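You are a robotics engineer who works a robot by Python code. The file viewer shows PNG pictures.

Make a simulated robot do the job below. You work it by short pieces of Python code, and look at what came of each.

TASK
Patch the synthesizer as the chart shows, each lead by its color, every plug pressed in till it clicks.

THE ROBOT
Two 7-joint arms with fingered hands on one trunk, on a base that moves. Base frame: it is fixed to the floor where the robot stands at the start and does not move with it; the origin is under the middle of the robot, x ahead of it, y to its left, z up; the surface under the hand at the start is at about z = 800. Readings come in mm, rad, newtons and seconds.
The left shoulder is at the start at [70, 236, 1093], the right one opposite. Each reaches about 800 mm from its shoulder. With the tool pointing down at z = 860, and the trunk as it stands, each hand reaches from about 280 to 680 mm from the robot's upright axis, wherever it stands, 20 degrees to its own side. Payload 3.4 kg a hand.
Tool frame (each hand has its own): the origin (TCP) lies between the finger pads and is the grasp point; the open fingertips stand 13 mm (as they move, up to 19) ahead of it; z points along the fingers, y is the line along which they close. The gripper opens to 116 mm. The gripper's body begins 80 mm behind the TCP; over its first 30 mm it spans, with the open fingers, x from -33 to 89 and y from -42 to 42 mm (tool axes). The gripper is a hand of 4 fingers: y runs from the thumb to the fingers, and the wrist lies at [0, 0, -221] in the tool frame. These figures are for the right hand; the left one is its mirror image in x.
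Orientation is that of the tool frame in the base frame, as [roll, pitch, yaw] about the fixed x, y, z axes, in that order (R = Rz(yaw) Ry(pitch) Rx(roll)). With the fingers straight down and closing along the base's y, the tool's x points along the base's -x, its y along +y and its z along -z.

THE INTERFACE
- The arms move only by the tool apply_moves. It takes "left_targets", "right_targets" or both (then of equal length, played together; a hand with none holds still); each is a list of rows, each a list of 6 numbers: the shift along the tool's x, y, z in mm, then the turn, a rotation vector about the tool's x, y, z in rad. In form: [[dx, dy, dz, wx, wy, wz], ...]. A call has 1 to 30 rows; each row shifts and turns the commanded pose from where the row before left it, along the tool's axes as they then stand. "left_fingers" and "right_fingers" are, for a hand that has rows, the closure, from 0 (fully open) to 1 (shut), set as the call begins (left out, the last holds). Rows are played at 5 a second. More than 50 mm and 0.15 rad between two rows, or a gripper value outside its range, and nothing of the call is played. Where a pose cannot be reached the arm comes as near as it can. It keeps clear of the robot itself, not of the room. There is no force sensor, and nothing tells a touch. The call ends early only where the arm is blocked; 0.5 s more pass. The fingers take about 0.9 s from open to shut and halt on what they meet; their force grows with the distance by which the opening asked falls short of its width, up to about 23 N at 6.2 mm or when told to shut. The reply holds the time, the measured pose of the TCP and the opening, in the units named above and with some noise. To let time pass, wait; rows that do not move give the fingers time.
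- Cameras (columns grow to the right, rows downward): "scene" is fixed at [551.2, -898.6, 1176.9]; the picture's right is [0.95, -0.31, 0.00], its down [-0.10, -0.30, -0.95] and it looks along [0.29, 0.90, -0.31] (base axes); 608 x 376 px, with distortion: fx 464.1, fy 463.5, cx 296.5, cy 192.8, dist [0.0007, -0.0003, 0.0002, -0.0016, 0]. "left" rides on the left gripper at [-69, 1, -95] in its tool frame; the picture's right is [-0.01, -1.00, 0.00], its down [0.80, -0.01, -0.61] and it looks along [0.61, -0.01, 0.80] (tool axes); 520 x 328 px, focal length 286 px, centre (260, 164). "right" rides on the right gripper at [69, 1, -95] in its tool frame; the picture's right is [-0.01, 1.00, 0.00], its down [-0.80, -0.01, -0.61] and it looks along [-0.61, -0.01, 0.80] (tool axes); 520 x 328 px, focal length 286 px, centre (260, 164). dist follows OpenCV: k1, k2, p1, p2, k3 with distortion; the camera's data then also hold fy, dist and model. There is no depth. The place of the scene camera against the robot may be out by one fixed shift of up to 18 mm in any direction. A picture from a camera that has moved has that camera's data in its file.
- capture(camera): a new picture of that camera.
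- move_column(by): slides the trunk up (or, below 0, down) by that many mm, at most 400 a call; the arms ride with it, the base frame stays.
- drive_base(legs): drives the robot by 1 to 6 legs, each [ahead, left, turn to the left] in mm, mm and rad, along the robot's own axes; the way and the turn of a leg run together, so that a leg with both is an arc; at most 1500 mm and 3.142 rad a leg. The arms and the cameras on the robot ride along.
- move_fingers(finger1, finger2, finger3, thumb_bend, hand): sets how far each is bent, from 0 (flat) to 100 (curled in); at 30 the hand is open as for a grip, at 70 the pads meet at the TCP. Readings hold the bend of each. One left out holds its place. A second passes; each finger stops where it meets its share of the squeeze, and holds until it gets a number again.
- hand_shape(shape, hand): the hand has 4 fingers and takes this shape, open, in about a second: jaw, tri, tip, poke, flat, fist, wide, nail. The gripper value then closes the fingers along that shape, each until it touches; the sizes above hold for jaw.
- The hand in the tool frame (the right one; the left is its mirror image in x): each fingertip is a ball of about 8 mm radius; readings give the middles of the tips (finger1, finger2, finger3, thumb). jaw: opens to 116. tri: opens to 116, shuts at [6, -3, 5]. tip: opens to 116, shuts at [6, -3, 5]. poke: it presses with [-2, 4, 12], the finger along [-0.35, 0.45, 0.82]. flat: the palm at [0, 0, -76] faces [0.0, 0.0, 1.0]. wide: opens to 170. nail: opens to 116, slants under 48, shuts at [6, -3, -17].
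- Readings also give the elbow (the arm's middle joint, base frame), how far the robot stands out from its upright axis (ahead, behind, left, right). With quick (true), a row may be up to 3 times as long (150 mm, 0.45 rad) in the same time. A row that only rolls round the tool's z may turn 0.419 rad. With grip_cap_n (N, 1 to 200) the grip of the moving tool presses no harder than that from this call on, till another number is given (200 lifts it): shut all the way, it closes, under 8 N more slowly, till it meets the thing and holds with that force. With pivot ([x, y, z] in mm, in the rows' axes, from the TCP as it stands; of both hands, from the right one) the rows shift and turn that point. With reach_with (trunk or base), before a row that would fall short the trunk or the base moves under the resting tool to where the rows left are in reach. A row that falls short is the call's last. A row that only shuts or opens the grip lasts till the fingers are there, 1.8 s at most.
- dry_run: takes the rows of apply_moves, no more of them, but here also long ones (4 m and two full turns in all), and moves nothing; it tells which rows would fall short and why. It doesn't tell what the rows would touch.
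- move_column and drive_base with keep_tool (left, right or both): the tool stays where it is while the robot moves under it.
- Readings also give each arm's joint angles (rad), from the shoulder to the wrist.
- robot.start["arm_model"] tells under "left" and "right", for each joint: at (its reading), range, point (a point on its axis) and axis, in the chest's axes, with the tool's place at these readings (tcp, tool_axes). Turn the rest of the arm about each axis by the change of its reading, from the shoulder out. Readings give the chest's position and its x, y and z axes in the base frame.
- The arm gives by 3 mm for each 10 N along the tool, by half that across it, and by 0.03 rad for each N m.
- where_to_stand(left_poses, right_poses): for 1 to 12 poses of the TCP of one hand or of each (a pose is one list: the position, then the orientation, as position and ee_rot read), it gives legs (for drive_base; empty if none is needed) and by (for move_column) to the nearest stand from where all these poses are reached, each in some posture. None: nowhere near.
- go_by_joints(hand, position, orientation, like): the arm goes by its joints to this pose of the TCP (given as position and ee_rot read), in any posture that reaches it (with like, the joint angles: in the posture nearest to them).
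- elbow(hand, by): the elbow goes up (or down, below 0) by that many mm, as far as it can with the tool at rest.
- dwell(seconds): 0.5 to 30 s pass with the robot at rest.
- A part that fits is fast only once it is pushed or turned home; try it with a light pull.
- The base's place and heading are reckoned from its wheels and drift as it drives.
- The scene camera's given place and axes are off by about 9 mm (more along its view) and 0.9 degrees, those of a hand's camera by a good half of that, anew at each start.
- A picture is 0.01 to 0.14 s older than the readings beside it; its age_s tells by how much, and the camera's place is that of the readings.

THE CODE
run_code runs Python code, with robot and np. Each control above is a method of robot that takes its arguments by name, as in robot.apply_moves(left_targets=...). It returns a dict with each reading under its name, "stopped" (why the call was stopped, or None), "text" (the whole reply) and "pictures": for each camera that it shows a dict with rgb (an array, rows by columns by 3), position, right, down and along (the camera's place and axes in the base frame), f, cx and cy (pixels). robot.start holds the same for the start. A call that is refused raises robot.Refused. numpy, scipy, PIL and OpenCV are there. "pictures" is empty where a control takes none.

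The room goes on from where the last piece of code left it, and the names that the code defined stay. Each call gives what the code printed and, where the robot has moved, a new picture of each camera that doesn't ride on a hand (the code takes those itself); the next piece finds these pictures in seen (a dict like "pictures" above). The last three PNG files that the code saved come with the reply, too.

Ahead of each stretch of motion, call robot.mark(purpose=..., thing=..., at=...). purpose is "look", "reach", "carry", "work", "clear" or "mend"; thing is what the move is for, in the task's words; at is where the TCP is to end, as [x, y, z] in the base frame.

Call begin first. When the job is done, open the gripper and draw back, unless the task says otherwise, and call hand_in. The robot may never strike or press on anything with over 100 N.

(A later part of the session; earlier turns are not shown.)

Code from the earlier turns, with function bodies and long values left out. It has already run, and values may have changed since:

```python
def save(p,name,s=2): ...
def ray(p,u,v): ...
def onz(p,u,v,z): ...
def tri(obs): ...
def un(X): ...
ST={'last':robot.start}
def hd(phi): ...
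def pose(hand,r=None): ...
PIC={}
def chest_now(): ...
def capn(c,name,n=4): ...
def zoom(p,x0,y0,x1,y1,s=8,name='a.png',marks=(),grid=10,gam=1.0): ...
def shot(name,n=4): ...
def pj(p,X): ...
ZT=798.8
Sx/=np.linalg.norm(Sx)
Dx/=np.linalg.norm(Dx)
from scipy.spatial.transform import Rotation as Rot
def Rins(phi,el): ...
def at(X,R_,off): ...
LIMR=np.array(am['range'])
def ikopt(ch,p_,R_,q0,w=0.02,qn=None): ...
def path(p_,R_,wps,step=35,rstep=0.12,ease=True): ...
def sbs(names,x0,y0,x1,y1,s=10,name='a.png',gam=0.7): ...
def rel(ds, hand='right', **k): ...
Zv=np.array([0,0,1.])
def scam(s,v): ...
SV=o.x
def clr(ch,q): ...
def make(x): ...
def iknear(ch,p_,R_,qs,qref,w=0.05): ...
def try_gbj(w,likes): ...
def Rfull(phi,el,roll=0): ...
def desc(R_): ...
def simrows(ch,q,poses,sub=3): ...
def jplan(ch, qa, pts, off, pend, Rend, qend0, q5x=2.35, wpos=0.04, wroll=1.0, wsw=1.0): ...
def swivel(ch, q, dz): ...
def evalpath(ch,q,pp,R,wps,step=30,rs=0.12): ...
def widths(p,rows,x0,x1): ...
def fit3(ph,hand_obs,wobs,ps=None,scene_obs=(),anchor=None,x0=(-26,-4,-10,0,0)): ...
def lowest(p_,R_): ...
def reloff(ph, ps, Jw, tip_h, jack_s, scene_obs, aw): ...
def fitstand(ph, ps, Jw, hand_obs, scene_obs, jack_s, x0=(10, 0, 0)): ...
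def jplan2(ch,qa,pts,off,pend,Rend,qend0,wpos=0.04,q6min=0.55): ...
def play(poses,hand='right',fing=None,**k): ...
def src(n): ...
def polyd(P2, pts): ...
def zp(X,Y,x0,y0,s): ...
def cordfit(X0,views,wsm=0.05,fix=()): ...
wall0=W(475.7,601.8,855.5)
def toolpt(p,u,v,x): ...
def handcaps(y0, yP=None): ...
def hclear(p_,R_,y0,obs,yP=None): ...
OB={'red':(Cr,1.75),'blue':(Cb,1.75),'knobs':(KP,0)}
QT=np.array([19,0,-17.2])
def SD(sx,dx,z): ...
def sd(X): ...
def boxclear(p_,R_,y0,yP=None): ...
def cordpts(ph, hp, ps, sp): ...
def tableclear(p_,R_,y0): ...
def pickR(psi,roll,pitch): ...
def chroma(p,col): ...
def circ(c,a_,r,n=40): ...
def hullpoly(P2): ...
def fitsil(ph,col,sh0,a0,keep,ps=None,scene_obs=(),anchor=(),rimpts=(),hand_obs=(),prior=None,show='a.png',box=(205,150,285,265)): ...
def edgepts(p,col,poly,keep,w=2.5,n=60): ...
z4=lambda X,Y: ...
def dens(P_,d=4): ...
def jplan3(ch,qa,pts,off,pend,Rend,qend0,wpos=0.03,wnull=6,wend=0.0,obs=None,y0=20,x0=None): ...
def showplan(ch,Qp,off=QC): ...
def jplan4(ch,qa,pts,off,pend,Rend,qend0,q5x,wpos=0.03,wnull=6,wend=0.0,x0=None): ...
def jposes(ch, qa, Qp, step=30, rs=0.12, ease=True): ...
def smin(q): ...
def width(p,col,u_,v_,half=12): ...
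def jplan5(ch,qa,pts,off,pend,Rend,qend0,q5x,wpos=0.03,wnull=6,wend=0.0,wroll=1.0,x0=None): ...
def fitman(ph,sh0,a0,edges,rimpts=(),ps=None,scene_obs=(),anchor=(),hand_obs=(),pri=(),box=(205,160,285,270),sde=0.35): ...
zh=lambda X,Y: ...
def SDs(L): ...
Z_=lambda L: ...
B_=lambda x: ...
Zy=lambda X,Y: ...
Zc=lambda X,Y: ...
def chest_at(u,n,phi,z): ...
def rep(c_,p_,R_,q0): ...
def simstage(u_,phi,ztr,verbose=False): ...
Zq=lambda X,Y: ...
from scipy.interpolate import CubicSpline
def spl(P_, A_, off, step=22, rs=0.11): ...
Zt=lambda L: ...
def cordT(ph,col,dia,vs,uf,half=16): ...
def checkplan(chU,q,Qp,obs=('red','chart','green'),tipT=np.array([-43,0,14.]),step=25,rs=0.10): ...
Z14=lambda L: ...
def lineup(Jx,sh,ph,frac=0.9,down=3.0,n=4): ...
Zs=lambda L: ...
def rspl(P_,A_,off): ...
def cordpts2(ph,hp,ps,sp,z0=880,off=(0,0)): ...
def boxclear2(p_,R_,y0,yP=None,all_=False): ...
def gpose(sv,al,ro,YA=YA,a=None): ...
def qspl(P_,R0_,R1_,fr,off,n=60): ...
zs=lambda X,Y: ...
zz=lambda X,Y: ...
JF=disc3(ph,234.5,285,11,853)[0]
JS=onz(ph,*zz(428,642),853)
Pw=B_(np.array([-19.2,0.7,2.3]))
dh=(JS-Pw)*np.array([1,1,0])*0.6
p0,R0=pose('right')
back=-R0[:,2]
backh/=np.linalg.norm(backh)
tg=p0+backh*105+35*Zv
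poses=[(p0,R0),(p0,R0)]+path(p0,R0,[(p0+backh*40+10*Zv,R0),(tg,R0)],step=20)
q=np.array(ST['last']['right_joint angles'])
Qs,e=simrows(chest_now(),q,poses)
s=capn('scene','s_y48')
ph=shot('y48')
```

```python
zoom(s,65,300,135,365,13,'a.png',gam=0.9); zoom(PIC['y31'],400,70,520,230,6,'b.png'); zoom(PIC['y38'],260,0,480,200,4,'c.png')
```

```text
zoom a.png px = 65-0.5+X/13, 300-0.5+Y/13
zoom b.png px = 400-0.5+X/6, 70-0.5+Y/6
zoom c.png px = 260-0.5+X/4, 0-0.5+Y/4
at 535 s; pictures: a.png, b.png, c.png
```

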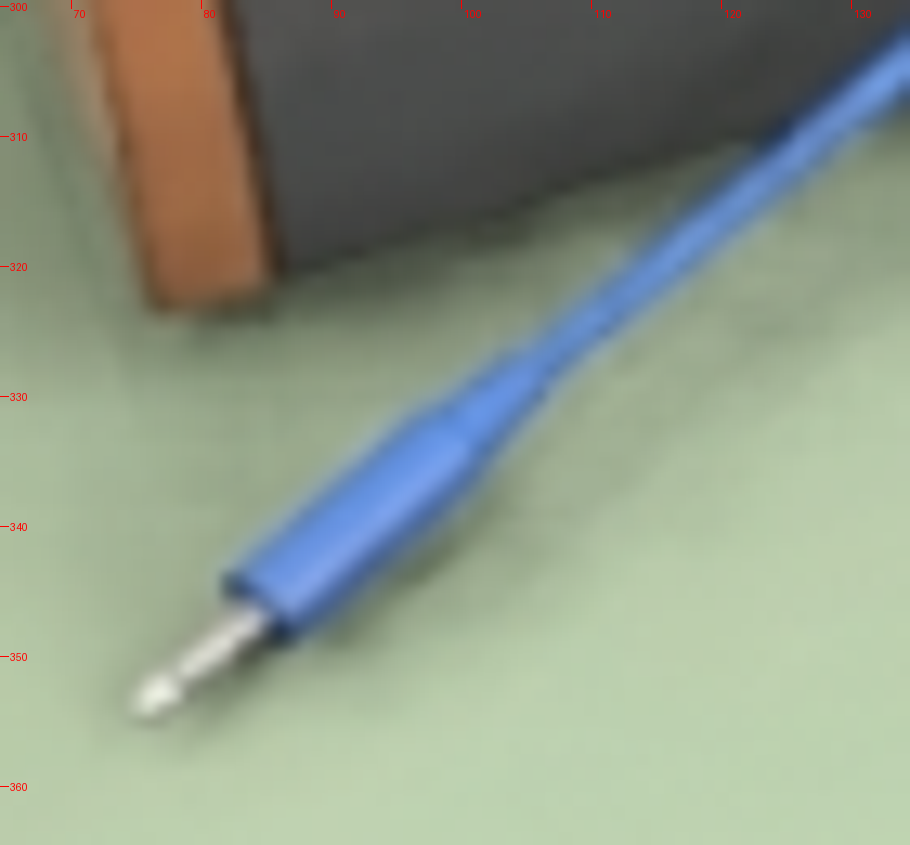

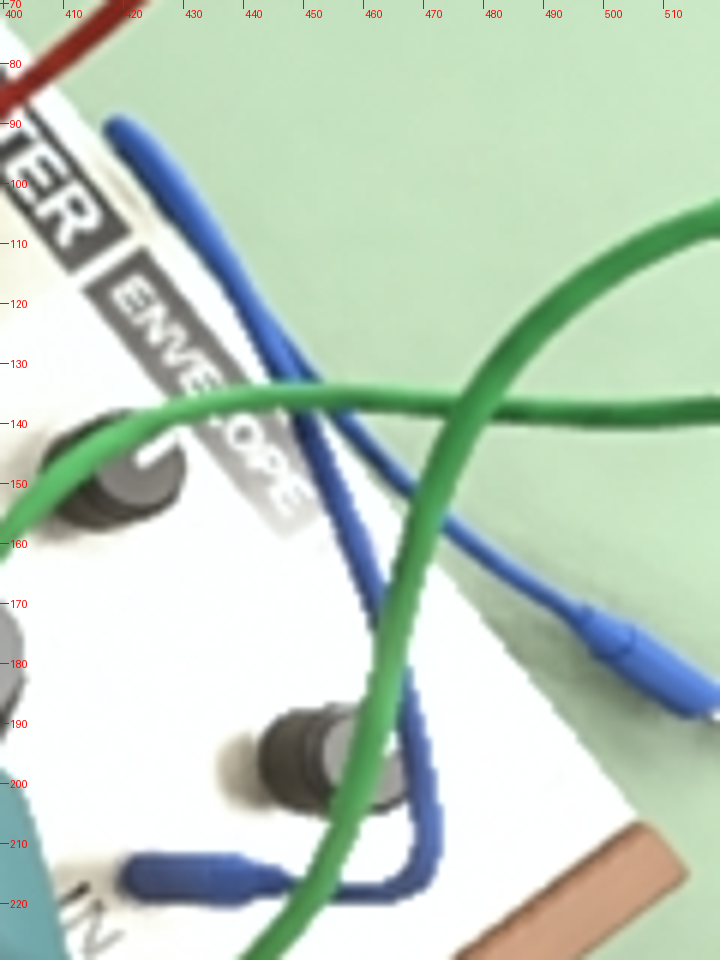

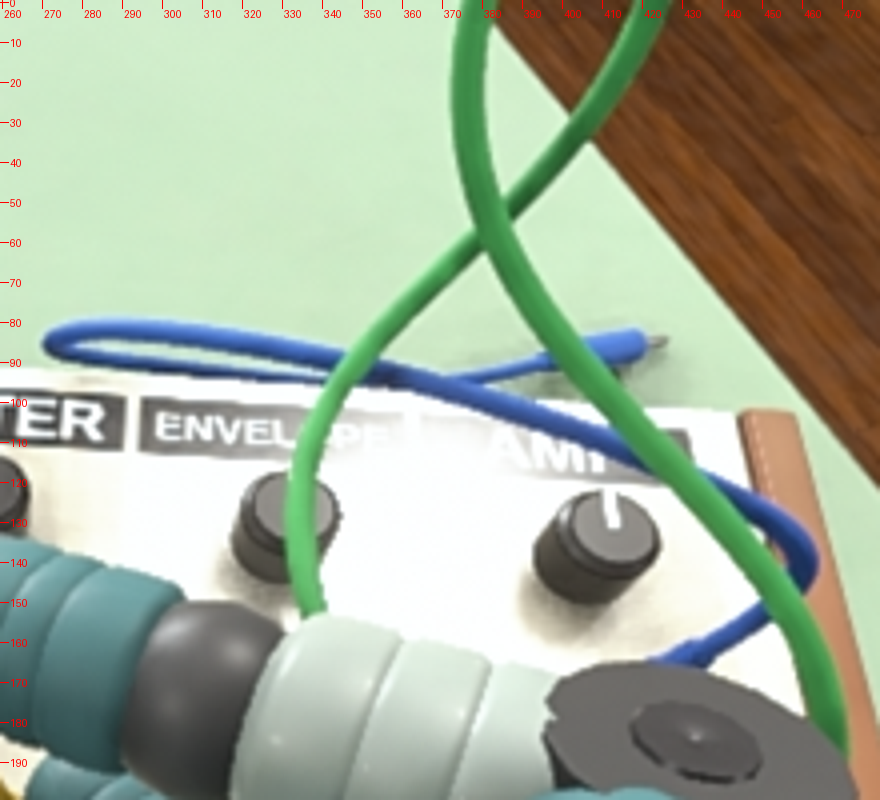

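```python
ps=scam(s,SV); p31=PIC['y31']; p38=PIC['y38']; p48=PIC['y48']
# anchor: rear right cheek top corner (inner), AMP IN
Xc,e=tri([(p31,*zp(643,822,400,70,6)),(p38,*zp(740,413,260,0,4)),(p48,405.5,45)]); print('corner',sd(Xc),e,pj(ps,Xc))
Xc=onz(p31,*zp(643,822,400,70,6),855); print(sd(Xc),pj(ps,Xc), sd(onz(p38,*zp(740,413,260,0,4),855)))
Xa=onz(p48,379,95,853); print('amp in',sd(Xa),pj(ps,Xa))
zoom(s,50,230,130,300,10,'a.png',gam=1.2)
o3=np.array([2.8,-0.5])
for nm,obs in [('bot',[(ps,*(np.array([84.9,346.4])-o3)),(p38,421.5,85.2)]),('relief',[(ps,*(np.array([105.4,328.1])-o3)),(p38,394.5,90.3),(p31,496.2,172)]),('sh',[(ps,*(np.array([99.5,333.3])-o3)),(p31,502.8,176.5)])]:
    X,e=tri(obs); print(nm,sd(X),un(X).round(1),e)
print('tip on table',sd(onz(ps,*(np.array([75.3,353.7])-o3),ZT+1)), sd(onz(p38,426,84.8,ZT+1)))
```

```text
corner [-330.9    6.   851.1] [array([-0.6, -0.7]), array([ 1.7, -0.5]), array([-0.4,  0.5])] [ 71.5  294.78]
[-330.     3.2  855. ] [ 71.45 291.14] [-326.5    2.2  855. ]
amp in [-289.   -74.4  853. ] [ 93.5 263.2]
zoom a.png px = 50-0.5+X/10, 230-0.5+Y/10
bot [-336.7   63.2  806.3] [143.5 518.2 806.3] [array([-2.9, -0.3]), array([-3.5, -0.1])]
relief [-307.7   48.9  813.3] [175.8 517.3 813.3] [array([-2.3,  0.2]), array([ 1. , -0.8]), array([-2.6, -2.2])]
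sh [-316.9   54.   812. ] [165.3 518.1 812. ] [array([-3. ,  0.1]), array([-1.9, -2.6])]
tip on table [-345.7   64.9  799.8] [-349.7   70.1  799.8]
at 535 s; pictures: a.png
```

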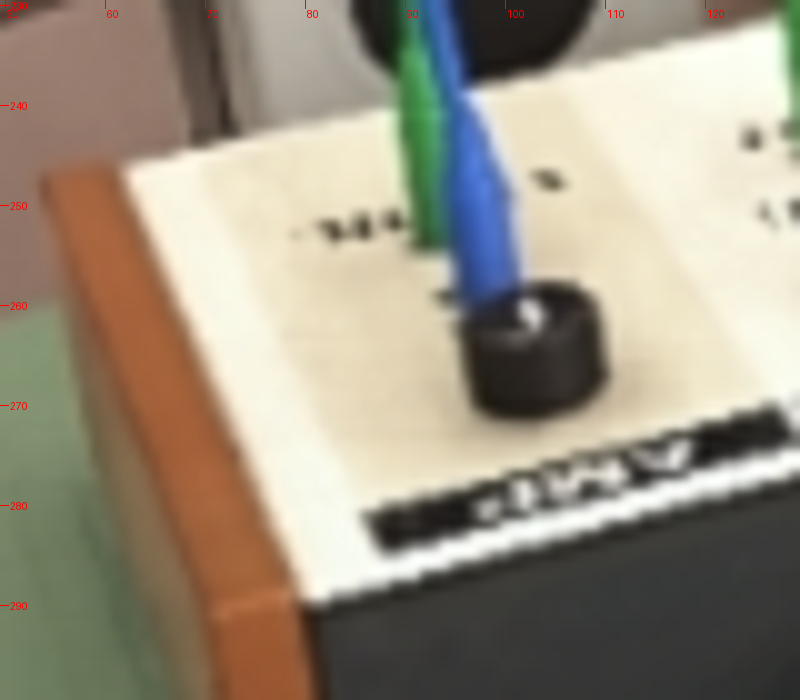

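```python
def offs(X):
    sx=(X-wall0)@Sx; return np.array([np.interp(sx,[-340,-290,-168,-108],[7.7,5.2,2.9,3.0]),np.interp(sx,[-340,-290,-168,-108],[-2,-2,-0.7,-0.5])])
def cordpts3(ph,hp,sp,zr=(800,1060),pr=True):
    out=[]; sp=np.array(sp,float)
    for u_,v_ in hp:
        zs=np.arange(zr[0],zr[1],1.0); Xs=[onz(ph,u_,v_,z) for z in zs]; ds=np.abs(polyd(sp,[pj(ps,X)+offs(X) for X in Xs]))
        i=int(np.argmin(ds)); out.append(Xs[i])
        if pr: print((u_,v_),sd(out[-1]),round(ds[i],2),(pj(ps,out[-1])+offs(out[-1])).round(1))
    return np.array(out)
z4=lambda X,Y:zp(X,Y,50,110,4)
bl_low=[z4(*x) for x in [(105,975),(140,945),(205,892),(225,875),(330,793),(420,718),(480,655),(510,610),(522,560)]]
bl_up=[z4(*x) for x in [(522,560),(510,515),(470,482),(400,460),(300,448),(220,448),(180,456),(174,480),(187,530),(195,590)]]
z6=lambda X,Y:zp(X,Y,400,70,6)
print('low'); b_lo=cordpts3(p31,[z6(*x) for x in [(700,698),(620,642),(580,615),(520,578),(460,535),(400,478),(340,410)]],bl_low,(795,880))
print('up'); b_up=cordpts3(p31,[z6(*x) for x in [(115,128),(200,230),(280,365),(330,490),(400,700),(428,850),(380,892),(290,885)]],bl_up,(850,960))
print('green')
gL=[z4(*x) for x in [(172,570),(168,500),(168,440),(190,412),(290,385),(330,360),(350,325),(335,308)]]
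gE=[z4(*x) for x in [(330,535),(320,460),(318,420),(335,405),(365,408),(355,424),(320,422),(295,395),(290,360),(305,325),(335,308)]]
zc=lambda X,Y:zp(X,Y,260,0,4)
g1=cordpts3(p38,[zc(*x) for x in [(830,740),(780,590),(680,470),(560,330),(485,200),(468,90),(477,5)]],gL,(870,1000))
g2=cordpts3(p38,[zc(*x) for x in [(312,605),(300,520),(325,410),(400,310),(500,215),(600,100),(645,10)]],gE,(870,1000))
```

```text
low
(516.1666666666666, 185.83333333333331) [-340.8   64.7  806. ] 0.0 [ 83.6 346.5]
(502.8333333333333, 176.5) [-321.4   55.4  810. ] 0.34 [ 97.2 334.9]
(496.1666666666667, 172.0) [-312.4   51.5  811. ] 0.2 [103.5 330.4]
(486.1666666666667, 165.83333333333331) [-299.2   44.7  813. ] 0.04 [112.1 323.3]
(476.1666666666667, 158.66666666666669) [-284.9   38.   816. ] 0.35 [121.3 315.7]
(466.1666666666667, 149.16666666666669) [-268.2   32.4  820. ] 0.03 [132.2 307.6]
(456.1666666666667, 137.83333333333331) [-249.7   26.8  826. ] 0.27 [143.8 298.3]
up
(418.6666666666667, 90.83333333333333) [-180.8  -19.2  888. ] 0.17 [175.3 236.6]
(432.8333333333333, 107.83333333333334) [-201.1  -30.   904. ] 0.08 [159.  227.4]
(446.1666666666667, 130.33333333333334) [-223.2  -38.9  912. ] 0.0 [142.4 223.6]
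(454.5, 151.16666666666669) [-240.7  -47.3  916. ] 0.22 [129.  221.8]
(466.1666666666667, 186.16666666666669) [-268.5  -59.3  918. ] 0.39 [108.  221.9]
(470.8333333333333, 211.16666666666666) [-289.4  -65.   911. ] 0.01 [ 93.4 228. ]
(462.8333333333333, 218.16666666666666) [-291.9  -72.   907. ] 1.72 [ 91.3 229.4]
(447.8333333333333, 217.0) [-288.4  -76.3  896. ] 0.01 [ 94.4 234.8]
green
(467.0, 184.5) [-286.6  -98.4  914. ] 0.6 [ 91.1 219. ]
(454.5, 147.0) [-293.   -68.8  902. ] 0.06 [ 91.4 233.4]
(429.5, 117.0) [-261.4  -70.5  933. ] 0.33 [109.9 209.4]
(399.5, 82.0) [-244.3  -55.9  941. ] 0.27 [122.8 204.9]
(380.75, 49.5) [-232.   -44.9  951. ] 0.22 [132. 199.]
(376.5, 22.0) [-224.9  -43.3  965. ] 0.0 [135.8 189.4]
(378.75, 0.75) [-226.7  -30.   966. ] 0.1 [136.8 191.2]
(337.5, 150.75) [-219.4  -82.4  911. ] 0.1 [137.7 215.4]
(334.5, 129.5) [-216.   -73.3  919. ] 0.06 [140.6 211.8]
(340.75, 102.0) [-218.4  -58.7  925. ] 0.43 [141.  211.2]
(359.5, 77.0) [-229.6  -40.6  926. ] 0.0 [136.7 215.4]
(384.5, 53.25) [-243.9  -24.9  930. ] 0.04 [129.1 217.9]
(409.5, 24.5) [-239.7  -43.7  965. ] 0.01 [125.6 191.1]
(420.75, 2.0) [-249.9  -22.   961. ] 0.02 [122.3 198.8]
at 535 s; pictures: none, as the robot has not moved
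```

```python
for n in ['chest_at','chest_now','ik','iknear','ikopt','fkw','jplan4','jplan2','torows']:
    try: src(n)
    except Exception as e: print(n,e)
BL=dens(np.vstack([SD(-352,70,800.5),SD(-339.5,64,804.5),b_lo[1:],SD(-225,20,836),SD(-198,12,852),SD(-182,-2,872),b_up,SD(-289,-74.4,885)]),1.0)
print(len(BL)-50,[sd(BL[i]) for i in (0,14,38,50,71,90)])
OB['green']=(dens(np.vstack([SD(-289,-111,853),SD(-289,-110,895),g1[[0,2,3,4,5,6]],SD(-238,-18,968),SD(-250,-10,950),g2[[4,3,2,1,0]],SD(-229,-110,893),SD(-229,-111,853)])),2.0)
print(ST['last']['robot x, y, heading'],ST['last']['chest position'],ST['last']['stands out'])
```

```text
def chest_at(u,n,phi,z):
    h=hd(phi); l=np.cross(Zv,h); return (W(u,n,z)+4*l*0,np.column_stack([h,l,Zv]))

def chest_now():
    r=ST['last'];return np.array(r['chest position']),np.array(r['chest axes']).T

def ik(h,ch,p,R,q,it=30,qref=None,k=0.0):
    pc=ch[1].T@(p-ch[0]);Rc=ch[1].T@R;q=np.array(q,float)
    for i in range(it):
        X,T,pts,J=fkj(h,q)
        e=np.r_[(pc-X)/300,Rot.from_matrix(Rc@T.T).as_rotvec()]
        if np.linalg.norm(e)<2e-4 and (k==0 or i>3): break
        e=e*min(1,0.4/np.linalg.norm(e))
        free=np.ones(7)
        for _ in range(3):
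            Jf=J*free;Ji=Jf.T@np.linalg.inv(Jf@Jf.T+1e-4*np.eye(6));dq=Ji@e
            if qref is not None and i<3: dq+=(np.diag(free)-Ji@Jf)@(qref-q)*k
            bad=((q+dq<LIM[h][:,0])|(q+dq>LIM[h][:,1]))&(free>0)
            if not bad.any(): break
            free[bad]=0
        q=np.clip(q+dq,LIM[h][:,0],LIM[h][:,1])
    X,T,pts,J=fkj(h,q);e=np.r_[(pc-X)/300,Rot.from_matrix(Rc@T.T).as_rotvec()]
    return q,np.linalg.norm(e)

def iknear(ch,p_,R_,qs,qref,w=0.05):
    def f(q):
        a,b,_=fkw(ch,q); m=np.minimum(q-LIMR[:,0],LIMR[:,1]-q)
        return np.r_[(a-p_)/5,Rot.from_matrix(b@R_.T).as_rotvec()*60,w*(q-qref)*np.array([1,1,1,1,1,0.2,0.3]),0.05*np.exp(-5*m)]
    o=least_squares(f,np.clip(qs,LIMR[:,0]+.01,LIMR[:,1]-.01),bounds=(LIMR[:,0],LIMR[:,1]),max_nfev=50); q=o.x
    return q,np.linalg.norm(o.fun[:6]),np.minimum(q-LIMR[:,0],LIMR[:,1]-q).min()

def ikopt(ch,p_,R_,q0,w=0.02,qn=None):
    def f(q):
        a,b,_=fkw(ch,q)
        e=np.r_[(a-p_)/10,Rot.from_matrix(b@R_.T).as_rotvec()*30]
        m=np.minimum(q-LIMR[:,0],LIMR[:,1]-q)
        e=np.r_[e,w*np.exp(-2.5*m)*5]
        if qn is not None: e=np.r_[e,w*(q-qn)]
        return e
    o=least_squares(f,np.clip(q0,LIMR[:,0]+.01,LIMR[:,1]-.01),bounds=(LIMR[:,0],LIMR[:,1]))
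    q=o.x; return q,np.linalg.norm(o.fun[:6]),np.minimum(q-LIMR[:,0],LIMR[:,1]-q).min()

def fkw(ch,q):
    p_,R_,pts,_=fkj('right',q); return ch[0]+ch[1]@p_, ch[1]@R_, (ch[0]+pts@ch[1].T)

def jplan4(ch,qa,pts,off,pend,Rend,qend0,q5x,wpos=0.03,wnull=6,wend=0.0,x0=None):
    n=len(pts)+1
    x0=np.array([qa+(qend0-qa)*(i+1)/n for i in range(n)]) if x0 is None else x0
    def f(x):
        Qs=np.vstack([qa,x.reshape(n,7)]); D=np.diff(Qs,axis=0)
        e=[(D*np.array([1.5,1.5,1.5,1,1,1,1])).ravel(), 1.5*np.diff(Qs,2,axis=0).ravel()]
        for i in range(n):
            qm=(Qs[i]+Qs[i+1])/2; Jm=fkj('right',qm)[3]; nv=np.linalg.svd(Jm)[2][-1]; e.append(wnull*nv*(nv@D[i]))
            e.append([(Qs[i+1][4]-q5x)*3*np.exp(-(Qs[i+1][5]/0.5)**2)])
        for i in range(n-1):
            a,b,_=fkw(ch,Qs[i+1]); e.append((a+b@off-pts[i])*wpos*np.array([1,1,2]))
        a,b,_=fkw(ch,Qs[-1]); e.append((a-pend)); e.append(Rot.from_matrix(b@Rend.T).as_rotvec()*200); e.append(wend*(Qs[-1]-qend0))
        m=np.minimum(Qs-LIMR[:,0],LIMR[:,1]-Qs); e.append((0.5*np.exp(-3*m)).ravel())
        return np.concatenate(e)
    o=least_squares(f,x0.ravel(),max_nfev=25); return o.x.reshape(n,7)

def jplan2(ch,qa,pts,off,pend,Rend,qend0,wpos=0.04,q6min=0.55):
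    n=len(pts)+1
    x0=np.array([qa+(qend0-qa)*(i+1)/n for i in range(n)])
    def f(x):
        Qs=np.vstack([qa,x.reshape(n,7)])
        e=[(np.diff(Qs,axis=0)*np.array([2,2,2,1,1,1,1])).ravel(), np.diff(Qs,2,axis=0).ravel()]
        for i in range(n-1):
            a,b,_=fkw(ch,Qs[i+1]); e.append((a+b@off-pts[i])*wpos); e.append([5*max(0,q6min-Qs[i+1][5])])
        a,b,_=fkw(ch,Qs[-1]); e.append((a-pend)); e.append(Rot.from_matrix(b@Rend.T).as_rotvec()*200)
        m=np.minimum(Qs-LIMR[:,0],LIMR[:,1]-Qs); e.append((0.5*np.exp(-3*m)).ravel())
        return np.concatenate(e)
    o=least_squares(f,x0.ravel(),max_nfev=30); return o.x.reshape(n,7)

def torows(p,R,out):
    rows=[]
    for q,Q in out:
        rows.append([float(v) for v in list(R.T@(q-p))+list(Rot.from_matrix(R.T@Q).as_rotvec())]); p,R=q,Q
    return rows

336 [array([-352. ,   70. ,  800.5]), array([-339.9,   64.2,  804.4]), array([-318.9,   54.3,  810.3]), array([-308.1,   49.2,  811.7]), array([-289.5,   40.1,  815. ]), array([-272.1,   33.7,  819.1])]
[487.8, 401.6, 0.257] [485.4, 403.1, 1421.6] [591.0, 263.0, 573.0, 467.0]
at 535 s; pictures: none, as the robot has not moved
```

```python
def boxclear3(p_,R_,y0,yP=None,back=4.):
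    res=[]
    for a,b,r,n in handcaps(y0,yP):
        X=p_+(a+np.linspace(0,1,6)[:,None]*(b-a))@R_.T; Y=X-wall0
        d=np.stack([np.maximum(np.maximum(Y@Sx-12.5,-342-Y@Sx),0),np.maximum(np.maximum(Y@Dx-back,-178-Y@Dx),0),np.maximum(X[:,2]-856,0)],1)
        res.append((round(float(np.linalg.norm(d,axis=1).min()-r),1),n))
    res.sort(); return res[:2]
OB['knobs2']=(SDs([(x,-36,z) for x in (-48,-108,-168,-229,-289) for z in (858,865)]),11.)
OB['blueup']=(BL[130:],2.)
for al in (14,20,25):
  for ro in (-12,-18,-24,-30):
    p_,R_=gpose(21,al,ro,BL)
    print(al,ro,desc(R_).round(0),boxclear3(p_,R_,17),boxclear3(p_,R_,10),tableclear(p_,R_,17),{k:(float(v[0]),v[1]) for k,v in hclear(p_,R_,17,{k:OB[k] for k in ('green','knobs2','blueup')}).items()})
```

```text
14 -12 [-158.   77.  109.] [(-13.0, 'Q-p'), (-10.5, 'Q-m')] [(-13.0, 'Q-p'), (-10.5, 'Q-m')] (np.float64(2.1), 'Q+n') {'green': (35.1, 'cam'), 'knobs2': (13.3, 'Q-p'), 'blueup': (34.2, 'cam')}
14 -18 [-164.   72.  102.] [(-11.5, 'Q-p'), (-10.5, 'Q-m')] [(-13.0, 'Q-p'), (-10.5, 'Q-m')] (np.float64(1.1), 'Q+n') {'green': (43.8, 'cam'), 'knobs2': (15.6, 'Q-p'), 'blueup': (33.2, 'cam')}
14 -24 [-167.   66.   98.] [(-8.5, 'Q-m'), (-6.8, 'Q-p')] [(-8.5, 'Q-p'), (-6.0, 'Q-m')] (np.float64(0.2), 'Q+n') {'green': (52.7, 'cam'), 'knobs2': (19.0, 'Q-p'), 'blueup': (32.4, 'cam')}
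14 -30 [-168.   60.   95.] [(-2.7, 'Q-m'), (-2.2, 'Q-p')] [(-2.9, 'Q-p'), (-0.5, 'Q-m')] (np.float64(-3.4), 'Q+p') {'green': (61.5, 'cam'), 'knobs2': (22.6, 'Q-p'), 'blueup': (32.0, 'cam')}
20 -12 [-136.   74.  130.] [(-13.0, 'Q-p'), (-10.5, 'Q-m')] [(-13.0, 'Q-p'), (-10.5, 'Q-m')] (np.float64(2.2), 'Q+n') {'green': (32.8, 'palm'), 'knobs2': (11.0, 'Q-p'), 'blueup': (24.5, 'cam')}
20 -18 [-147.   70.  118.] [(-11.8, 'Q-p'), (-10.5, 'Q-m')] [(-13.0, 'Q-p'), (-10.5, 'Q-m')] (np.float64(1.2), 'Q+n') {'green': (42.7, 'palm'), 'knobs2': (13.3, 'Q-p'), 'blueup': (23.5, 'cam')}
20 -24 [-153.   65.  110.] [(-9.1, 'Q-m'), (-7.0, 'Q-p')] [(-9.0, 'Q-p'), (-6.5, 'Q-m')] (np.float64(0.3), 'Q+n') {'green': (52.7, 'palm'), 'knobs2': (16.6, 'Q-p'), 'blueup': (22.6, 'cam')}
20 -30 [-156.   59.  105.] [(-3.8, 'Q-m'), (-2.7, 'Q-p')] [(-3.9, 'Q-p'), (-1.9, 'Q-m')] (np.float64(-3.6), 'Q+p') {'green': (60.7, 'cam'), 'knobs2': (20.3, 'Q-p'), 'blueup': (22.1, 'cam')}
25 -12 [-124.   71.  141.] [(-13.0, 'Q-p'), (-10.5, 'Q-m')] [(-13.0, 'Q-p'), (-10.5, 'Q-m')] (np.float64(2.4), 'Q+n') {'green': (24.9, 'palm'), 'knobs2': (9.1, 'Q-p'), 'blueup': (14.2, 'cam')}
25 -18 [-135.   67.  129.] [(-12.3, 'Q-p'), (-10.5, 'Q-m')] [(-13.0, 'Q-p'), (-10.5, 'Q-m')] (np.float64(1.3), 'Q+n') {'green': (35.7, 'palm'), 'knobs2': (11.3, 'Q-p'), 'blueup': (14.1, 'cam')}
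25 -24 [-142.   63.  120.] [(-9.5, 'Q-m'), (-7.5, 'Q-p')] [(-9.4, 'Q-p'), (-7.6, 'Q-m')] (np.float64(0.4), 'Q+n') {'green': (46.5, 'palm'), 'knobs2': (14.8, 'Q-p'), 'blueup': (14.2, 'cam')}
25 -30 [-147.   58.  113.] [(-4.7, 'Q-m'), (-3.1, 'Q-p')] [(-4.9, 'Q-p'), (-3.1, 'Q-m')] (np.float64(-4.0), 'Q+p') {'green': (56.9, 'palm'), 'knobs2': (18.4, 'Q-p'), 'blueup': (13.7, 'cam')}
at 535 s; pictures: none, as the robot has not moved
```

```python
def gpose2(sv,al,ro,ga,YA):
    i=int(round(50+sv)); a=YA[i-25]-YA[i+10]; a/=np.linalg.norm(a)
    a=Rot.from_rotvec(Zv*np.radians(ga)).as_matrix()@a
    return gpose(sv,al,ro,YA,a)
OB['plugB']=(BL[14:44],4.75)
for ga in (15,25,35):
 for al in (18,24):
  for ro in (-16,-22,-27):
    p_,R_=gpose2(21,al,ro,ga,BL)
    print(ga,al,ro,desc(R_).round(0),boxclear3(p_,R_,18)[0],boxclear3(p_,R_,10)[0],float(tableclear(p_,R_,18)[0]),{k:(float(v[0]),v[1]) for k,v in hclear(p_,R_,18,{k:OB[k] for k in ('green','knobs2','blueup','plugB')}).items()})
```

```text
15 18 -16 [-135.   72.  116.] (-13.0, 'Q-p') (-12.3, 'Q-p') 1.2 {'green': (25.1, 'cam'), 'knobs2': (24.2, 'cam'), 'blueup': (17.6, 'cam'), 'plugB': (-0.2, 'P-n')}
15 18 -22 [-141.   67.  108.] (-8.1, 'Q-p') (-7.7, 'Q-p') 0.1 {'green': (33.1, 'cam'), 'knobs2': (26.7, 'Q-p'), 'blueup': (20.3, 'cam'), 'plugB': (0.7, 'P-n')}
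15 18 -27 [-144.   63.  104.] (-3.4, 'Q-p') (-3.1, 'Q-p') -0.6 {'green': (40.0, 'cam'), 'knobs2': (28.3, 'Q-p'), 'blueup': (18.7, 'cam'), 'plugB': (1.5, 'P-n')}
15 24 -16 [-120.   69.  130.] (-13.0, 'Q-p') (-13.0, 'Q-p') 1.4 {'green': (24.8, 'palm'), 'knobs2': (15.3, 'cam'), 'blueup': (8.1, 'cam'), 'plugB': (3.1, 'P-n')}
15 24 -22 [-128.   65.  120.] (-8.6, 'Q-p') (-9.6, 'Q-p') 0.3 {'green': (34.2, 'cam'), 'knobs2': (18.9, 'cam'), 'blueup': (9.8, 'cam'), 'plugB': (4.1, 'P-n')}
15 24 -27 [-132.   61.  114.] (-4.5, 'Q-p') (-4.9, 'Q-p') -0.9 {'green': (40.1, 'cam'), 'knobs2': (22.0, 'cam'), 'blueup': (7.4, 'cam'), 'plugB': (5.0, 'P-n')}
25 18 -16 [-125.   72.  116.] (-10.1, 'Q-p') (-6.9, 'Q-p') 1.2 {'green': (14.0, 'cam'), 'knobs2': (16.0, 'cam'), 'blueup': (9.1, 'cam'), 'plugB': (0.9, 'P-n')}
25 18 -22 [-131.   67.  108.] (-5.0, 'Q-p') (-3.1, 'Q-p') 0.1 {'green': (21.6, 'cam'), 'knobs2': (17.9, 'cam'), 'blueup': (11.1, 'cam'), 'plugB': (2.3, 'P-n')}
25 18 -27 [-134.   63.  104.] (-0.2, 'Q-p') (0.8, 'Q-p') -0.6 {'green': (28.2, 'cam'), 'knobs2': (19.7, 'cam'), 'blueup': (12.0, 'cam'), 'plugB': (3.5, 'P-n')}
25 24 -16 [-110.   69.  130.] (-12.3, 'Q-p') (-9.1, 'Q-p') 1.4 {'green': (16.3, 'cam'), 'knobs2': (5.4, 'cam'), 'blueup': (1.5, 'cam'), 'plugB': (4.6, 'P-n')}
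25 24 -22 [-118.   65.  120.] (-7.0, 'Q-p') (-5.4, 'Q-p') 0.3 {'green': (22.5, 'cam'), 'knobs2': (7.6, 'cam'), 'blueup': (2.9, 'cam'), 'plugB': (6.1, 'P-n')}
25 24 -27 [-122.   61.  114.] (-2.1, 'Q-p') (-1.4, 'Q-p') -0.9 {'green': (28.0, 'cam'), 'knobs2': (9.7, 'cam'), 'blueup': (3.3, 'cam'), 'plugB': (7.2, 'P-n')}
35 18 -16 [-115.   72.  116.] (-3.0, 'Q-p') (-0.5, 'Q-p') 1.2 {'green': (4.8, 'cam'), 'knobs2': (10.4, 'cam'), 'blueup': (3.1, 'cam'), 'plugB': (5.1, 'P-d')}
35 18 -22 [-121.   67.  108.] (0.8, 'Q-p') (2.5, 'Q-p') 0.1 {'green': (11.1, 'cam'), 'knobs2': (9.9, 'cam'), 'blueup': (3.8, 'cam'), 'plugB': (6.9, 'P-d')}
35 18 -27 [-124.   63.  104.] (4.8, 'Q-p') (5.7, 'Q-p') -0.6 {'green': (17.0, 'cam'), 'knobs2': (9.9, 'cam'), 'blueup': (4.3, 'cam'), 'plugB': (8.4, 'P-d')}
35 24 -16 [-100.   69.  130.] (-5.4, 'Q-p') (-3.0, 'Q-p') 1.4 {'green': (8.6, 'cam'), 'knobs2': (-0.7, 'cam'), 'blueup': (-1.8, 'cam'), 'plugB': (8.2, 'P-d')}
35 24 -22 [-108.   65.  120.] (-1.6, 'Q-p') (-0.0, 'Q-p') 0.3 {'green': (13.0, 'cam'), 'knobs2': (-1.3, 'cam'), 'blueup': (-1.4, 'cam'), 'plugB': (10.1, 'P-d')}
35 24 -27 [-112.   61.  114.] (2.4, 'Q-p') (3.2, 'Q-p') -0.9 {'green': (17.5, 'cam'), 'knobs2': (-1.2, 'cam'), 'blueup': (-0.7, 'cam'), 'plugB': (11.4, 'Q-d')}
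at 535 s; pictures: none, as the robot has not moved
```

```python
def gbar(L_,al,ro,ga,YA=BL):
    i=int(round(38-L_)); a=YA[14]-YA[38]; a/=np.linalg.norm(a)
    a=Rot.from_rotvec(Zv*np.radians(ga)).as_matrix()@a
    return gpose(i-50,al,ro,YA,a)
for ga in (0,15,25):
  for ro in (-8,-14,-20):
    p_,R_=gbar(6,22,ro,ga); p_=p_+1.5*Zv
    print(ga,ro,desc(R_).round(0),boxclear3(p_,R_,20)[0],float(tableclear(p_,R_,20)[0]),tableclear(p_,R_,20)[1],{k:(float(v[0]),v[1]) for k,v in hclear(p_,R_,20,{k:OB[k] for k in ('green','knobs2','blueup')}).items()})
pD,RD=gbar(6,22,-16,15)
Xp=SD(-285,85,813); Rp=pickR(100,0,0); print('pick x',un(Rp[:,0]).round(2),un(Rp[:,2]).round(2))
rng=np.random.default_rng(0)
def allsol(ch,p_,R_,n=24):
    out=[]
    for i in range(n):
        q0=np.array([rng.uniform(-1,1),rng.uniform(.3,1.6),rng.uniform(-1.8,0),rng.uniform(.8,2),rng.uniform(-2.6,2.6),rng.uniform(-1.8,1.8),rng.uniform(-2.8,2.8)])
        q_,e,m=ikopt(ch,p_,R_,q0)
        if e<0.05 and m>0.03 and not any(np.abs(q_-x[0]).max()<0.25 for x in out): out.append((q_,m))
    return out
for st in [(592,-2,34),(610,-3,48)]:
    print(st)
    for nm,z,(p_,R_) in [('drag',1270,(pD,RD)),('pick',1270,at(Xp,Rp,QT)),('ins',1420,at(JF+75*Zv,Rins(-20,25),QT))]:
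        for q_,m in allsol(chest_at(*st,z),p_,R_): print('  ',nm,q_.round(2),round(m,2),'clr',clr(chest_at(*st,z),q_).round(0))
```

```text
0 -8 [-133.   79.  134.] (-7.8, 'Q-p') -1.8 Q+n {'green': (39.3, 'cam'), 'knobs2': (47.3, 'Q-p'), 'blueup': (43.3, 'cam')}
0 -14 [-147.   75.  118.] (-6.4, 'Q-p') -3.2 Q+n {'green': (45.3, 'cam'), 'knobs2': (49.3, 'Q-p'), 'blueup': (42.6, 'cam')}
0 -20 [-155.   70.  109.] (-3.2, 'Q-p') -4.5 Q+n {'green': (51.7, 'cam'), 'knobs2': (51.3, 'Q-p'), 'blueup': (41.8, 'cam')}
15 -8 [-118.   79.  134.] (4.7, 'Q-p') -1.8 Q+n {'green': (27.3, 'cam'), 'knobs2': (34.2, 'cam'), 'blueup': (42.9, 'cam')}
15 -14 [-132.   75.  118.] (6.8, 'Q-p') -3.2 Q+n {'green': (31.0, 'cam'), 'knobs2': (39.2, 'cam'), 'blueup': (41.7, 'cam')}
15 -20 [-140.   70.  109.] (8.9, 'Q-p') -4.5 Q+n {'green': (35.7, 'cam'), 'knobs2': (42.3, 'cam'), 'blueup': (38.6, 'cam')}
25 -8 [-108.   79.  134.] (12.5, 'Q-p') -1.8 Q+n {'green': (23.5, 'cam'), 'knobs2': (25.0, 'cam'), 'blueup': (37.4, 'cam')}
25 -14 [-122.   75.  118.] (14.3, 'cam') -3.2 Q+n {'green': (24.7, 'cam'), 'knobs2': (29.1, 'cam'), 'blueup': (39.0, 'cam')}
25 -20 [-130.   70.  109.] (14.4, 'cam') -4.5 Q+n {'green': (27.3, 'cam'), 'knobs2': (33.2, 'cam'), 'blueup': (40.2, 'cam')}
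pick x [-0.98  0.17  0.  ] [ 0.  0. -1.]
(592, -2, 34)
   drag [ 0.72  1.48 -1.72  1.05 -1.28  0.92  2.88] 0.12 clr [370. 390. 425.]
   drag [-0.34  0.9   0.43  1.05 -2.37  1.47  2.73] 0.27 clr [366. 382. 425.]
   drag [ 0.18  1.47 -1.1   1.05  1.77 -0.96 -0.25] 1.02 clr [372. 392. 425.]
   pick [ 0.22  1.56 -1.18  1.22 -1.13  0.69 -0.13] 1.01 clr [376. 387. 404.]
   pick [ 0.99  0.34  1.96  1.22  2.05  1.25 -1.33] 0.61 clr [162. 162. 404.]
   pick [-0.54  0.99  0.39  1.22 -1.98  1.21 -0.12] 0.61 clr [376. 387. 404.]
   pick [ 0.91  0.32  1.88  1.22 -1.   -1.31  1.85] 0.68 clr [160. 160. 404.]
   ins [-0.5   0.75 -0.8   1.7  -0.93 -1.51 -2.35] 0.5 clr [447. 232. 190.]
   ins [-0.62  0.63 -0.6   1.7   2.09  1.4   0.72] 0.53 clr [459. 232. 190.]
(610, -3, 48)
   drag [-0.45  1.55 -1.12  0.92  2.66 -0.7  -0.72] 0.2 clr [302. 327. 425.]
   drag [-0.42  0.65  1.14  0.92  0.38 -1.5  -0.76] 0.5 clr [290. 304. 425.]
   drag [-0.06  1.55 -1.53  0.92 -0.45  0.7   2.41] 0.59 clr [301. 326. 425.]
   pick [-0.06  1.65 -1.51  1.12 -0.    0.53 -0.9 ] 0.91 clr [310. 334. 404.]
   pick [ 0.45  0.55  1.96  1.12 -0.62 -1.48  1.9 ] 0.53 clr [149. 149. 404.]
   pick [-0.66  0.65  1.    1.12 -2.23  1.35 -0.43] 0.49 clr [314. 338. 404.]
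   pick [ 0.65  0.63  2.12  1.12  2.24  1.36 -1.37] 0.44 clr [137. 137. 404.]
   ins [-0.76  0.76 -0.66  1.69  2.26  1.57  1.03] 0.39 clr [402. 232. 190.]
   ins [-0.66  0.83 -0.81  1.69 -0.79 -1.64 -2.05] 0.37 clr [389. 232. 190.]
at 535 s; pictures: none, as the robot has not moved
```

```python
# yellow loop: conservative obstacle from the scene picture over a range of depths
def atDx(ps,uv,dx):
    o,d=ray(ps,*(np.array(uv)-[2.9,-0.6])); t=(dx-(o-wall0)@Dx)/(d@Dx); return o+t*d
yl=[z4(*x) for x in [(462,400),(485,300),(500,180),(490,105),(462,88),(430,110),(422,150),(450,215),(520,275),(580,345),(598,420)]]
for dx in (-90,-120,-150): print(dx,[sd(atDx(ps,uv,dx)) for uv in (yl[2],yl[4],yl[6])])
y1=cordpts3(p48,[(249,88),(253,68),(244,45),(232,18),(225,1)],[z4(468,500)]+yl[:4],(870,1000))
y2=cordpts3(p48,[(169,75),(169,50),(177,25),(194,2)],yl[6:]+[z4(602,470)],(870,1000))
OB['yel']=(np.vstack([dens(np.array([atDx(ps,uv,dx) for uv in yl[1:-2]])) for dx in (-95,-115,-135)]+[dens(np.vstack([SD(-167.5,-111,853),y1])),dens(np.vstack([SD(-108,-111,853),y2]))]),2.1)
st=(592,-2,34); chD=chest_at(*st,1270); chU=chest_at(*st,1420)
Xp=SD(-285,85,813); Rp=Rins(100,100)
qP,e,m=iknear(chD,*at(Xp,Rp,QT),np.array([0.18,1.47,-1.1,1.05,1.77,-0.96,-0.25]),np.array([0.18,1.47,-1.1,1.05,1.77,-0.96,-0.25])); print('pick',qP.round(2),e,m)
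PW=[SD(-285,85,963),SD(-252,50,1035),SD(-220,-10,1080),SD(-208,-80,1090),SD(-212,-150,1068),SD(-205,-195,1015),SD(-178,-180,965),SD(-168,-152,945)]
AW=[(100,100),(148,90),(200,82),(250,70),(295,50),(325,33),(338,26),(340,25)]
wps=rspl(PW,AW,QT); poses=path(*wps[0],wps[1:],step=28,rstep=0.135)
Qs,e=simrows(chU,qP,poses); print(len(poses),e,'dq',np.abs(np.diff(Qs,axis=0)).max(0).round(2))
tipT=np.array([-44,0,12.])
for (p_,R_),qq in list(zip(poses,Qs))[::2]:
    tp=p_+R_@tipT
    print(sd(p_+R_@QT),'tip',sd(tp),'dtip %.0f'%min(np.linalg.norm(OB[k][0]-tp,axis=1).min() for k in ('red','yel','green')),qq.round(2),{k:(float(v[0]),v[1]) for k,v in hclear(p_,R_,10,{k:OB[k] for k in ('red','yel','green','chart')}).items() if v[0]<45})
```

```text
-90 [array([-146.6,  -90. ,  998.5]), array([-157.6,  -90. , 1037.3]), array([-176. ,  -90. , 1014.9])]
-120 [array([-137.5, -120. ,  991.6]), array([-149.1, -120. , 1031.9]), array([-168.2, -120. , 1008.6])]
-150 [array([-128.5, -150. ,  984.6]), array([-140.5, -150. , 1026.6]), array([-160.4, -150. , 1002.4])]
(249, 88) [-167.7 -111.8  879. ] 0.06 [165.7 222.1]
(253, 68) [-168.9 -104.1  892. ] 0.09 [165.5 216.5]
(244, 45) [-161.3 -111.7  917. ] 0.15 [166.9 200.4]
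(232, 18) [-153.2 -113.7  936. ] 0.27 [170.1 188.5]
(225, 1) [-149.3 -116.   947. ] 0.12 [171.2 181.6]
(169, 75) [-108.2 -113.1  883. ] 0.06 [198.5 212.7]
(169, 50) [-145.  -205.2  987. ] 0.01 [155.8 148.9]
(177, 25) [-124.5 -128.1  937. ] 0.0 [183.7 183.1]
(194, 2) [-123.3  -77.8  919. ] 0.03 [195.6 200.3]
pick [ 0.18  1.55 -1.11  1.33  1.58 -0.7  -2.88] 0.00018352337875005074 0.12111276678229244
58 0.46062564513304993 dq [0.77 0.19 0.57 0.2  0.37 0.22 0.2 ]
[-282.5   82.7  969.1] tip [-237.4   46.9  930.3] dtip 62 [ 0.17  1.59 -1.11  1.37  1.61 -0.68 -2.95] {'green': (41.5, 'P+p')}
[-272.3   73.2  993.2] tip [-236.7   25.2  957.8] dtip 38 [-0.31  1.84 -0.82  1.68  1.5  -0.43 -2.79] {}
[-262.    62.3 1015.7] tip [-239.3    5.1  983.6] dtip 28 [-0.31  1.84 -0.82  1.73  1.5  -0.41 -2.79] {}
[-255.6   53.5 1031. ] tip [-239.9   -7.3 1001.2] dtip 35 [-0.31  1.84 -0.82  1.77  1.5  -0.41 -2.79] {}
[-260.4   54.4 1031.5] tip [-229.3    0.  1001.7] dtip 40 [-0.31  1.84 -0.82  1.74  1.5  -0.41 -2.79] {}
[-264.6   54.3 1032. ] tip [-220.2   10.  1002.3] dtip 48 [-0.31  1.84 -0.82  1.7   1.5  -0.42 -2.79] {}
[-267.8   53.2 1032.6] tip [-213.3   22.1 1002.8] dtip 59 [-0.31  1.84 -0.77  1.67  1.5  -0.51 -2.79] {}
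[-269.9   51.4 1033.1] tip [-209.1   35.8 1003.4] dtip 71 [ 0.46  1.81 -1.33  1.58  1.87 -0.73 -2.69] {}
[-270.6   49.3 1033.6] tip [-207.9   50.3 1003.9] dtip 83 [ 0.45  1.8  -1.32  1.56  1.88 -0.74 -2.44] {}
[-270.1   47.2 1034.1] tip [-209.8   64.7 1004.5] dtip 95 [ 0.43  1.8  -1.3   1.55  1.89 -0.75 -2.19] {}
[-268.2   45.5 1034.6] tip [-214.6   78.2 1005. ] dtip 106 [ 0.42  1.79 -1.29  1.53  1.91 -0.76 -1.94] {}
[-265.3   44.4 1035.1] tip [-222.2   90.2 1005.6] dtip 116 [ 0.41  1.79 -1.28  1.52  1.92 -0.76 -1.68] {}
[-261.4   44.4 1035.6] tip [-231.8   99.9 1006.1] dtip 124 [ 0.4   1.78 -1.26  1.5   1.93 -0.77 -1.43] {}
[-256.8   45.5 1036.2] tip [-242.9  106.8 1006.7] dtip 130 [ 0.39  1.78 -1.25  1.49  1.94 -0.77 -1.18] {}
[-252.    47.9 1036.7] tip [-254.7  110.7 1007.2] dtip 134 [ 0.37  1.77 -1.23  1.47  1.95 -0.78 -0.93] {}
[-242.7   36.6 1050.1] tip [-236.1   98.1 1018.7] dtip 127 [ 0.39  1.8  -1.21  1.53  1.94 -0.83 -1.03] {}
[-232.8   19.5 1064.3] tip [-210.8   76.  1030.4] dtip 116 [ 0.4   1.83 -1.17  1.62  1.89 -0.9  -1.2 ] {}
[-224.1    0.9 1075.2] tip [-189.    48.6 1039. ] dtip 109 [ 0.41  1.85 -1.14  1.72  1.82 -0.96 -1.35] {}
[-217.3  -18.8 1083. ] tip [-172.3   17.1 1044.2] dtip 106 [ 0.41  1.86 -1.1   1.82  1.73 -1.03 -1.47] {}
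[-212.4  -39.3 1087.9] tip [-161.7  -17.  1046. ] dtip 79 [ 0.39  1.86 -1.06  1.93  1.63 -1.09 -1.57] {}
[-209.3  -60.3 1090.2] tip [-157.3  -52.2 1044.8] dtip 44 [ 0.36  1.85 -1.02  2.05  1.5  -1.16 -1.64] {'yel': (44.7, 'P+d')}
[-208.   -81.5 1089.9] tip [-159.3  -86.4 1040.6] dtip 10 [ 0.33  1.82 -0.99  2.17  1.34 -1.25 -1.69] {'yel': (33.2, 'P+n')}
[-208.4 -102.8 1086.8] tip [-167.  -117.9 1033.1] dtip 9 [ 0.27  1.76 -0.98  2.29  1.13 -1.38 -1.71] {'yel': (28.5, 'P-d')}
[-209.9 -124.3 1080.6] tip [-178.5 -145.5 1022.4] dtip 21 [ 0.2   1.66 -1.    2.4   0.88 -1.54 -1.72] {'yel': (30.3, 'P-m')}
[-211.7 -146.4 1070.1] tip [-191.  -169.1 1007.8] dtip 44 [ 0.11  1.5  -1.08  2.45  0.56 -1.75 -1.77] {'yel': (23.5, 'P-p')}
[-212.6 -169.4 1053.6] tip [-201.7 -189.   987.9] dtip 59 [ 0.03  1.32 -1.23  2.43  0.18 -1.93 -1.86] {'yel': (34.7, 'P-p')}
[-209.3 -189.6 1028.8] tip [-205.6 -202.7  960.7] dtip 66 [-0.23  1.12 -1.17  2.29 -0.29 -2.   -2.08] {'yel': (15.2, 'P-p')}
[-192.5 -194.1  989.8] tip [-192.3 -198.8  920.5] dtip 71 [-0.19  0.99 -1.32  2.04 -0.58 -1.94 -2.17] {'yel': (3.5, 'Q-m')}
[-171.2 -163.4  951.9] tip [-171.3 -163.9  882.5] dtip 53 [-0.12  0.93 -1.35  1.82 -0.65 -1.79 -2.18] {'yel': (-10.9, 'Q-m')}
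at 535 s; pictures: none, as the robot has not moved
```

```python
def RI(phi,el,roll=0):
    h=hd(phi); e=np.radians(el); z=h*np.cos(e)-Zv*np.sin(e); x=h*np.sin(e)+Zv*np.cos(e)
    return np.column_stack([x,np.cross(z,x),z])@Rot.from_rotvec([0,0,np.radians(roll)]).as_matrix()
print(np.abs(RI(-20,25)-Rins(-20,25)).max())
def rspl2(P_,A_,off,n=80):
    from scipy.interpolate import PchipInterpolator as PC
    P_=np.array(P_); A_=np.array(A_,float); t=np.r_[0,np.cumsum(np.linalg.norm(np.diff(P_,axis=0),axis=1)+1e-3)]
    cp=CubicSpline(t,P_,bc_type='natural'); ca=PC(t,A_); ts=np.linspace(0,t[-1],n)
    return [at(cp(x),RI(*ca(x)),off) for x in ts]
OB['yel']=(np.vstack([dens(np.array([atDx(ps,uv,dx) for uv in yl[2:-2]])) for dx in (-100,-118,-136)]+[dens(np.vstack([SD(-167.5,-111,853),y1])),dens(np.vstack([SD(-108,-111,853),y2[[0,2]]]))]),2.1)
Rp=RI(100,100)
qP,e,m=iknear(chD,*at(Xp,Rp,QT),np.array([0.18,1.47,-1.1,1.05,1.77,-0.96,-0.25]),np.array([0.18,1.47,-1.1,1.05,1.77,-0.96,-0.25])); print('pick',qP.round(2),e,m)
def simcarry(PW,AW,q0,ch,tipT=np.array([-44,0,12.]),ev=2):
    wps=rspl2(PW,AW,QT); poses=path(*wps[0],wps[1:],step=28,rstep=0.135)
    Qs,e=simrows(ch,q0,poses); print(len(poses),e,'dq',np.abs(np.diff(Qs,axis=0)).max(0).round(2),'marg',np.minimum(Qs-LIMR[:,0],LIMR[:,1]-Qs).min(0).round(2))
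    for (p_,R_),qq in list(zip(poses,Qs))[(len(poses)-1)%ev::ev]:
        tp=p_+R_@tipT
        print(sd(p_+R_@QT),'tip',sd(tp),'dtip %.0f'%min(np.linalg.norm(OB[k][0]-tp,axis=1).min() for k in ('red','yel','green')),qq.round(2),{k:(float(v[0]),v[1]) for k,v in hclear(p_,R_,10,{k:OB[k] for k in ('red','yel','green','chart')}).items() if v[0]<45})
    return poses
PW=[SD(-285,85,963),SD(-262,50,1035),SD(-238,-10,1082),SD(-232,-80,1092),SD(-232,-150,1068),SD(-215,-198,1015),SD(-180,-185,965),SD(-168,-152,945)]
AW=[(100,100),(148,90),(200,84),(250,74),(295,56),(325,38),(338,28),(340,25)]
poses=simcarry(PW,AW,qP,chU)
```

```text
5.551115123125783e-17
pick [ 0.16  1.55 -1.12  1.21  1.74 -0.69  0.07] 2.6782844249062226e-05 1.0107351647856542
36 0.008372623601609177 dq [0.42 0.13 0.53 0.15 0.21 0.15 0.17] marg [1.09 0.56 0.59 0.   0.82 0.02 1.01]
[-279.8   77.9  981.4] tip [-325.9  125.3  960.3] dtip 157 [ 0.15  1.63 -1.13  1.28  1.85 -0.65 -0.18] {}
[-272.9   67.8 1004.6] tip [-304.6  124.4  979.7] dtip 149 [ 0.18  1.71 -1.15  1.36  1.98 -0.66 -0.51] {}
[-265.6   56.2 1025.8] tip [-281.4  117.8  997.8] dtip 140 [ 0.22  1.77 -1.16  1.42  2.04 -0.7  -0.79] {}
[-257.8   42.3 1044.5] tip [-257.   104.7 1014.2] dtip 131 [ 0.25  1.82 -1.15  1.5   2.03 -0.76 -1.02] {}
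[-250.    26.1 1060.4] tip [-233.2   85.3 1028.2] dtip 120 [ 0.27  1.87 -1.14  1.6   1.99 -0.8  -1.2 ] {}
[-243.     7.9 1073.1] tip [-211.7   59.9 1039.3] dtip 109 [ 0.28  1.91 -1.11  1.7   1.93 -0.83 -1.36] {}
[-237.6  -11.8 1082.7] tip [-194.7   29.4 1046.9] dtip 102 [ 0.28  1.95 -1.09  1.81  1.86 -0.87 -1.5 ] {}
[-234.4  -32.2 1088.9] tip [-183.7   -4.2 1050.5] dtip 98 [ 0.27  1.98 -1.06  1.93  1.76 -0.9  -1.61] {}
[-232.7  -52.8 1092. ] tip [-178.4  -39.4 1050.8] dtip 65 [ 0.24  2.   -1.03  2.05  1.64 -0.93 -1.7 ] {}
[-232.   -74.2 1092.4] tip [-178.7  -75.1 1047.9] dtip 33 [ 0.2   2.01 -0.99  2.17  1.47 -0.97 -1.74] {}
[-232.2  -96.2 1089.6] tip [-184.2 -109.5 1041.2] dtip 23 [ 0.14  1.99 -0.96  2.3   1.26 -1.04 -1.73] {}
[-232.5 -117.5 1083.7] tip [-193.5 -139.7 1030.8] dtip 36 [ 0.05  1.91 -0.93  2.42  1.   -1.18 -1.71] {'yel': (42.1, 'P-m')}
[-232.4 -139.4 1074.1] tip [-204.2 -166.2 1016.6] dtip 52 [-0.06  1.77 -0.93  2.5   0.7  -1.41 -1.7 ] {'yel': (33.6, 'P-p')}
[-230.8 -163.4 1058.8] tip [-213.6 -190.1  997.1] dtip 74 [ 0.63  1.54 -1.8   2.51  0.34 -1.67 -1.77] {'yel': (33.0, 'P-p')}
[-225.3 -185.5 1037.7] tip [-217.5 -207.3  972.3] dtip 94 [ 0.52  1.31 -1.92  2.42  0.05 -1.88 -1.76] {'yel': (44.7, 'Q-p')}
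[-208.9 -199.8 1005. ] tip [-207.2 -212.9  936.9] dtip 101 [ 0.21  1.1  -1.76  2.21 -0.26 -1.99 -1.93] {}
[-179.9 -184.8  964.9] tip [-180.1 -188.5  895.5] dtip 80 [ 0.24  0.95 -1.82  1.93 -0.4  -1.95 -1.99] {'yel': (41.8, 'Q-d')}
[-168. -152.  945.] tip [-168.  -152.2  875.6] dtip 40 [ 0.27  0.93 -1.81  1.78 -0.42 -1.86 -1.99] {'yel': (16.8, 'Q-d')}
at 535 s; pictures: none, as the robot has not moved
```

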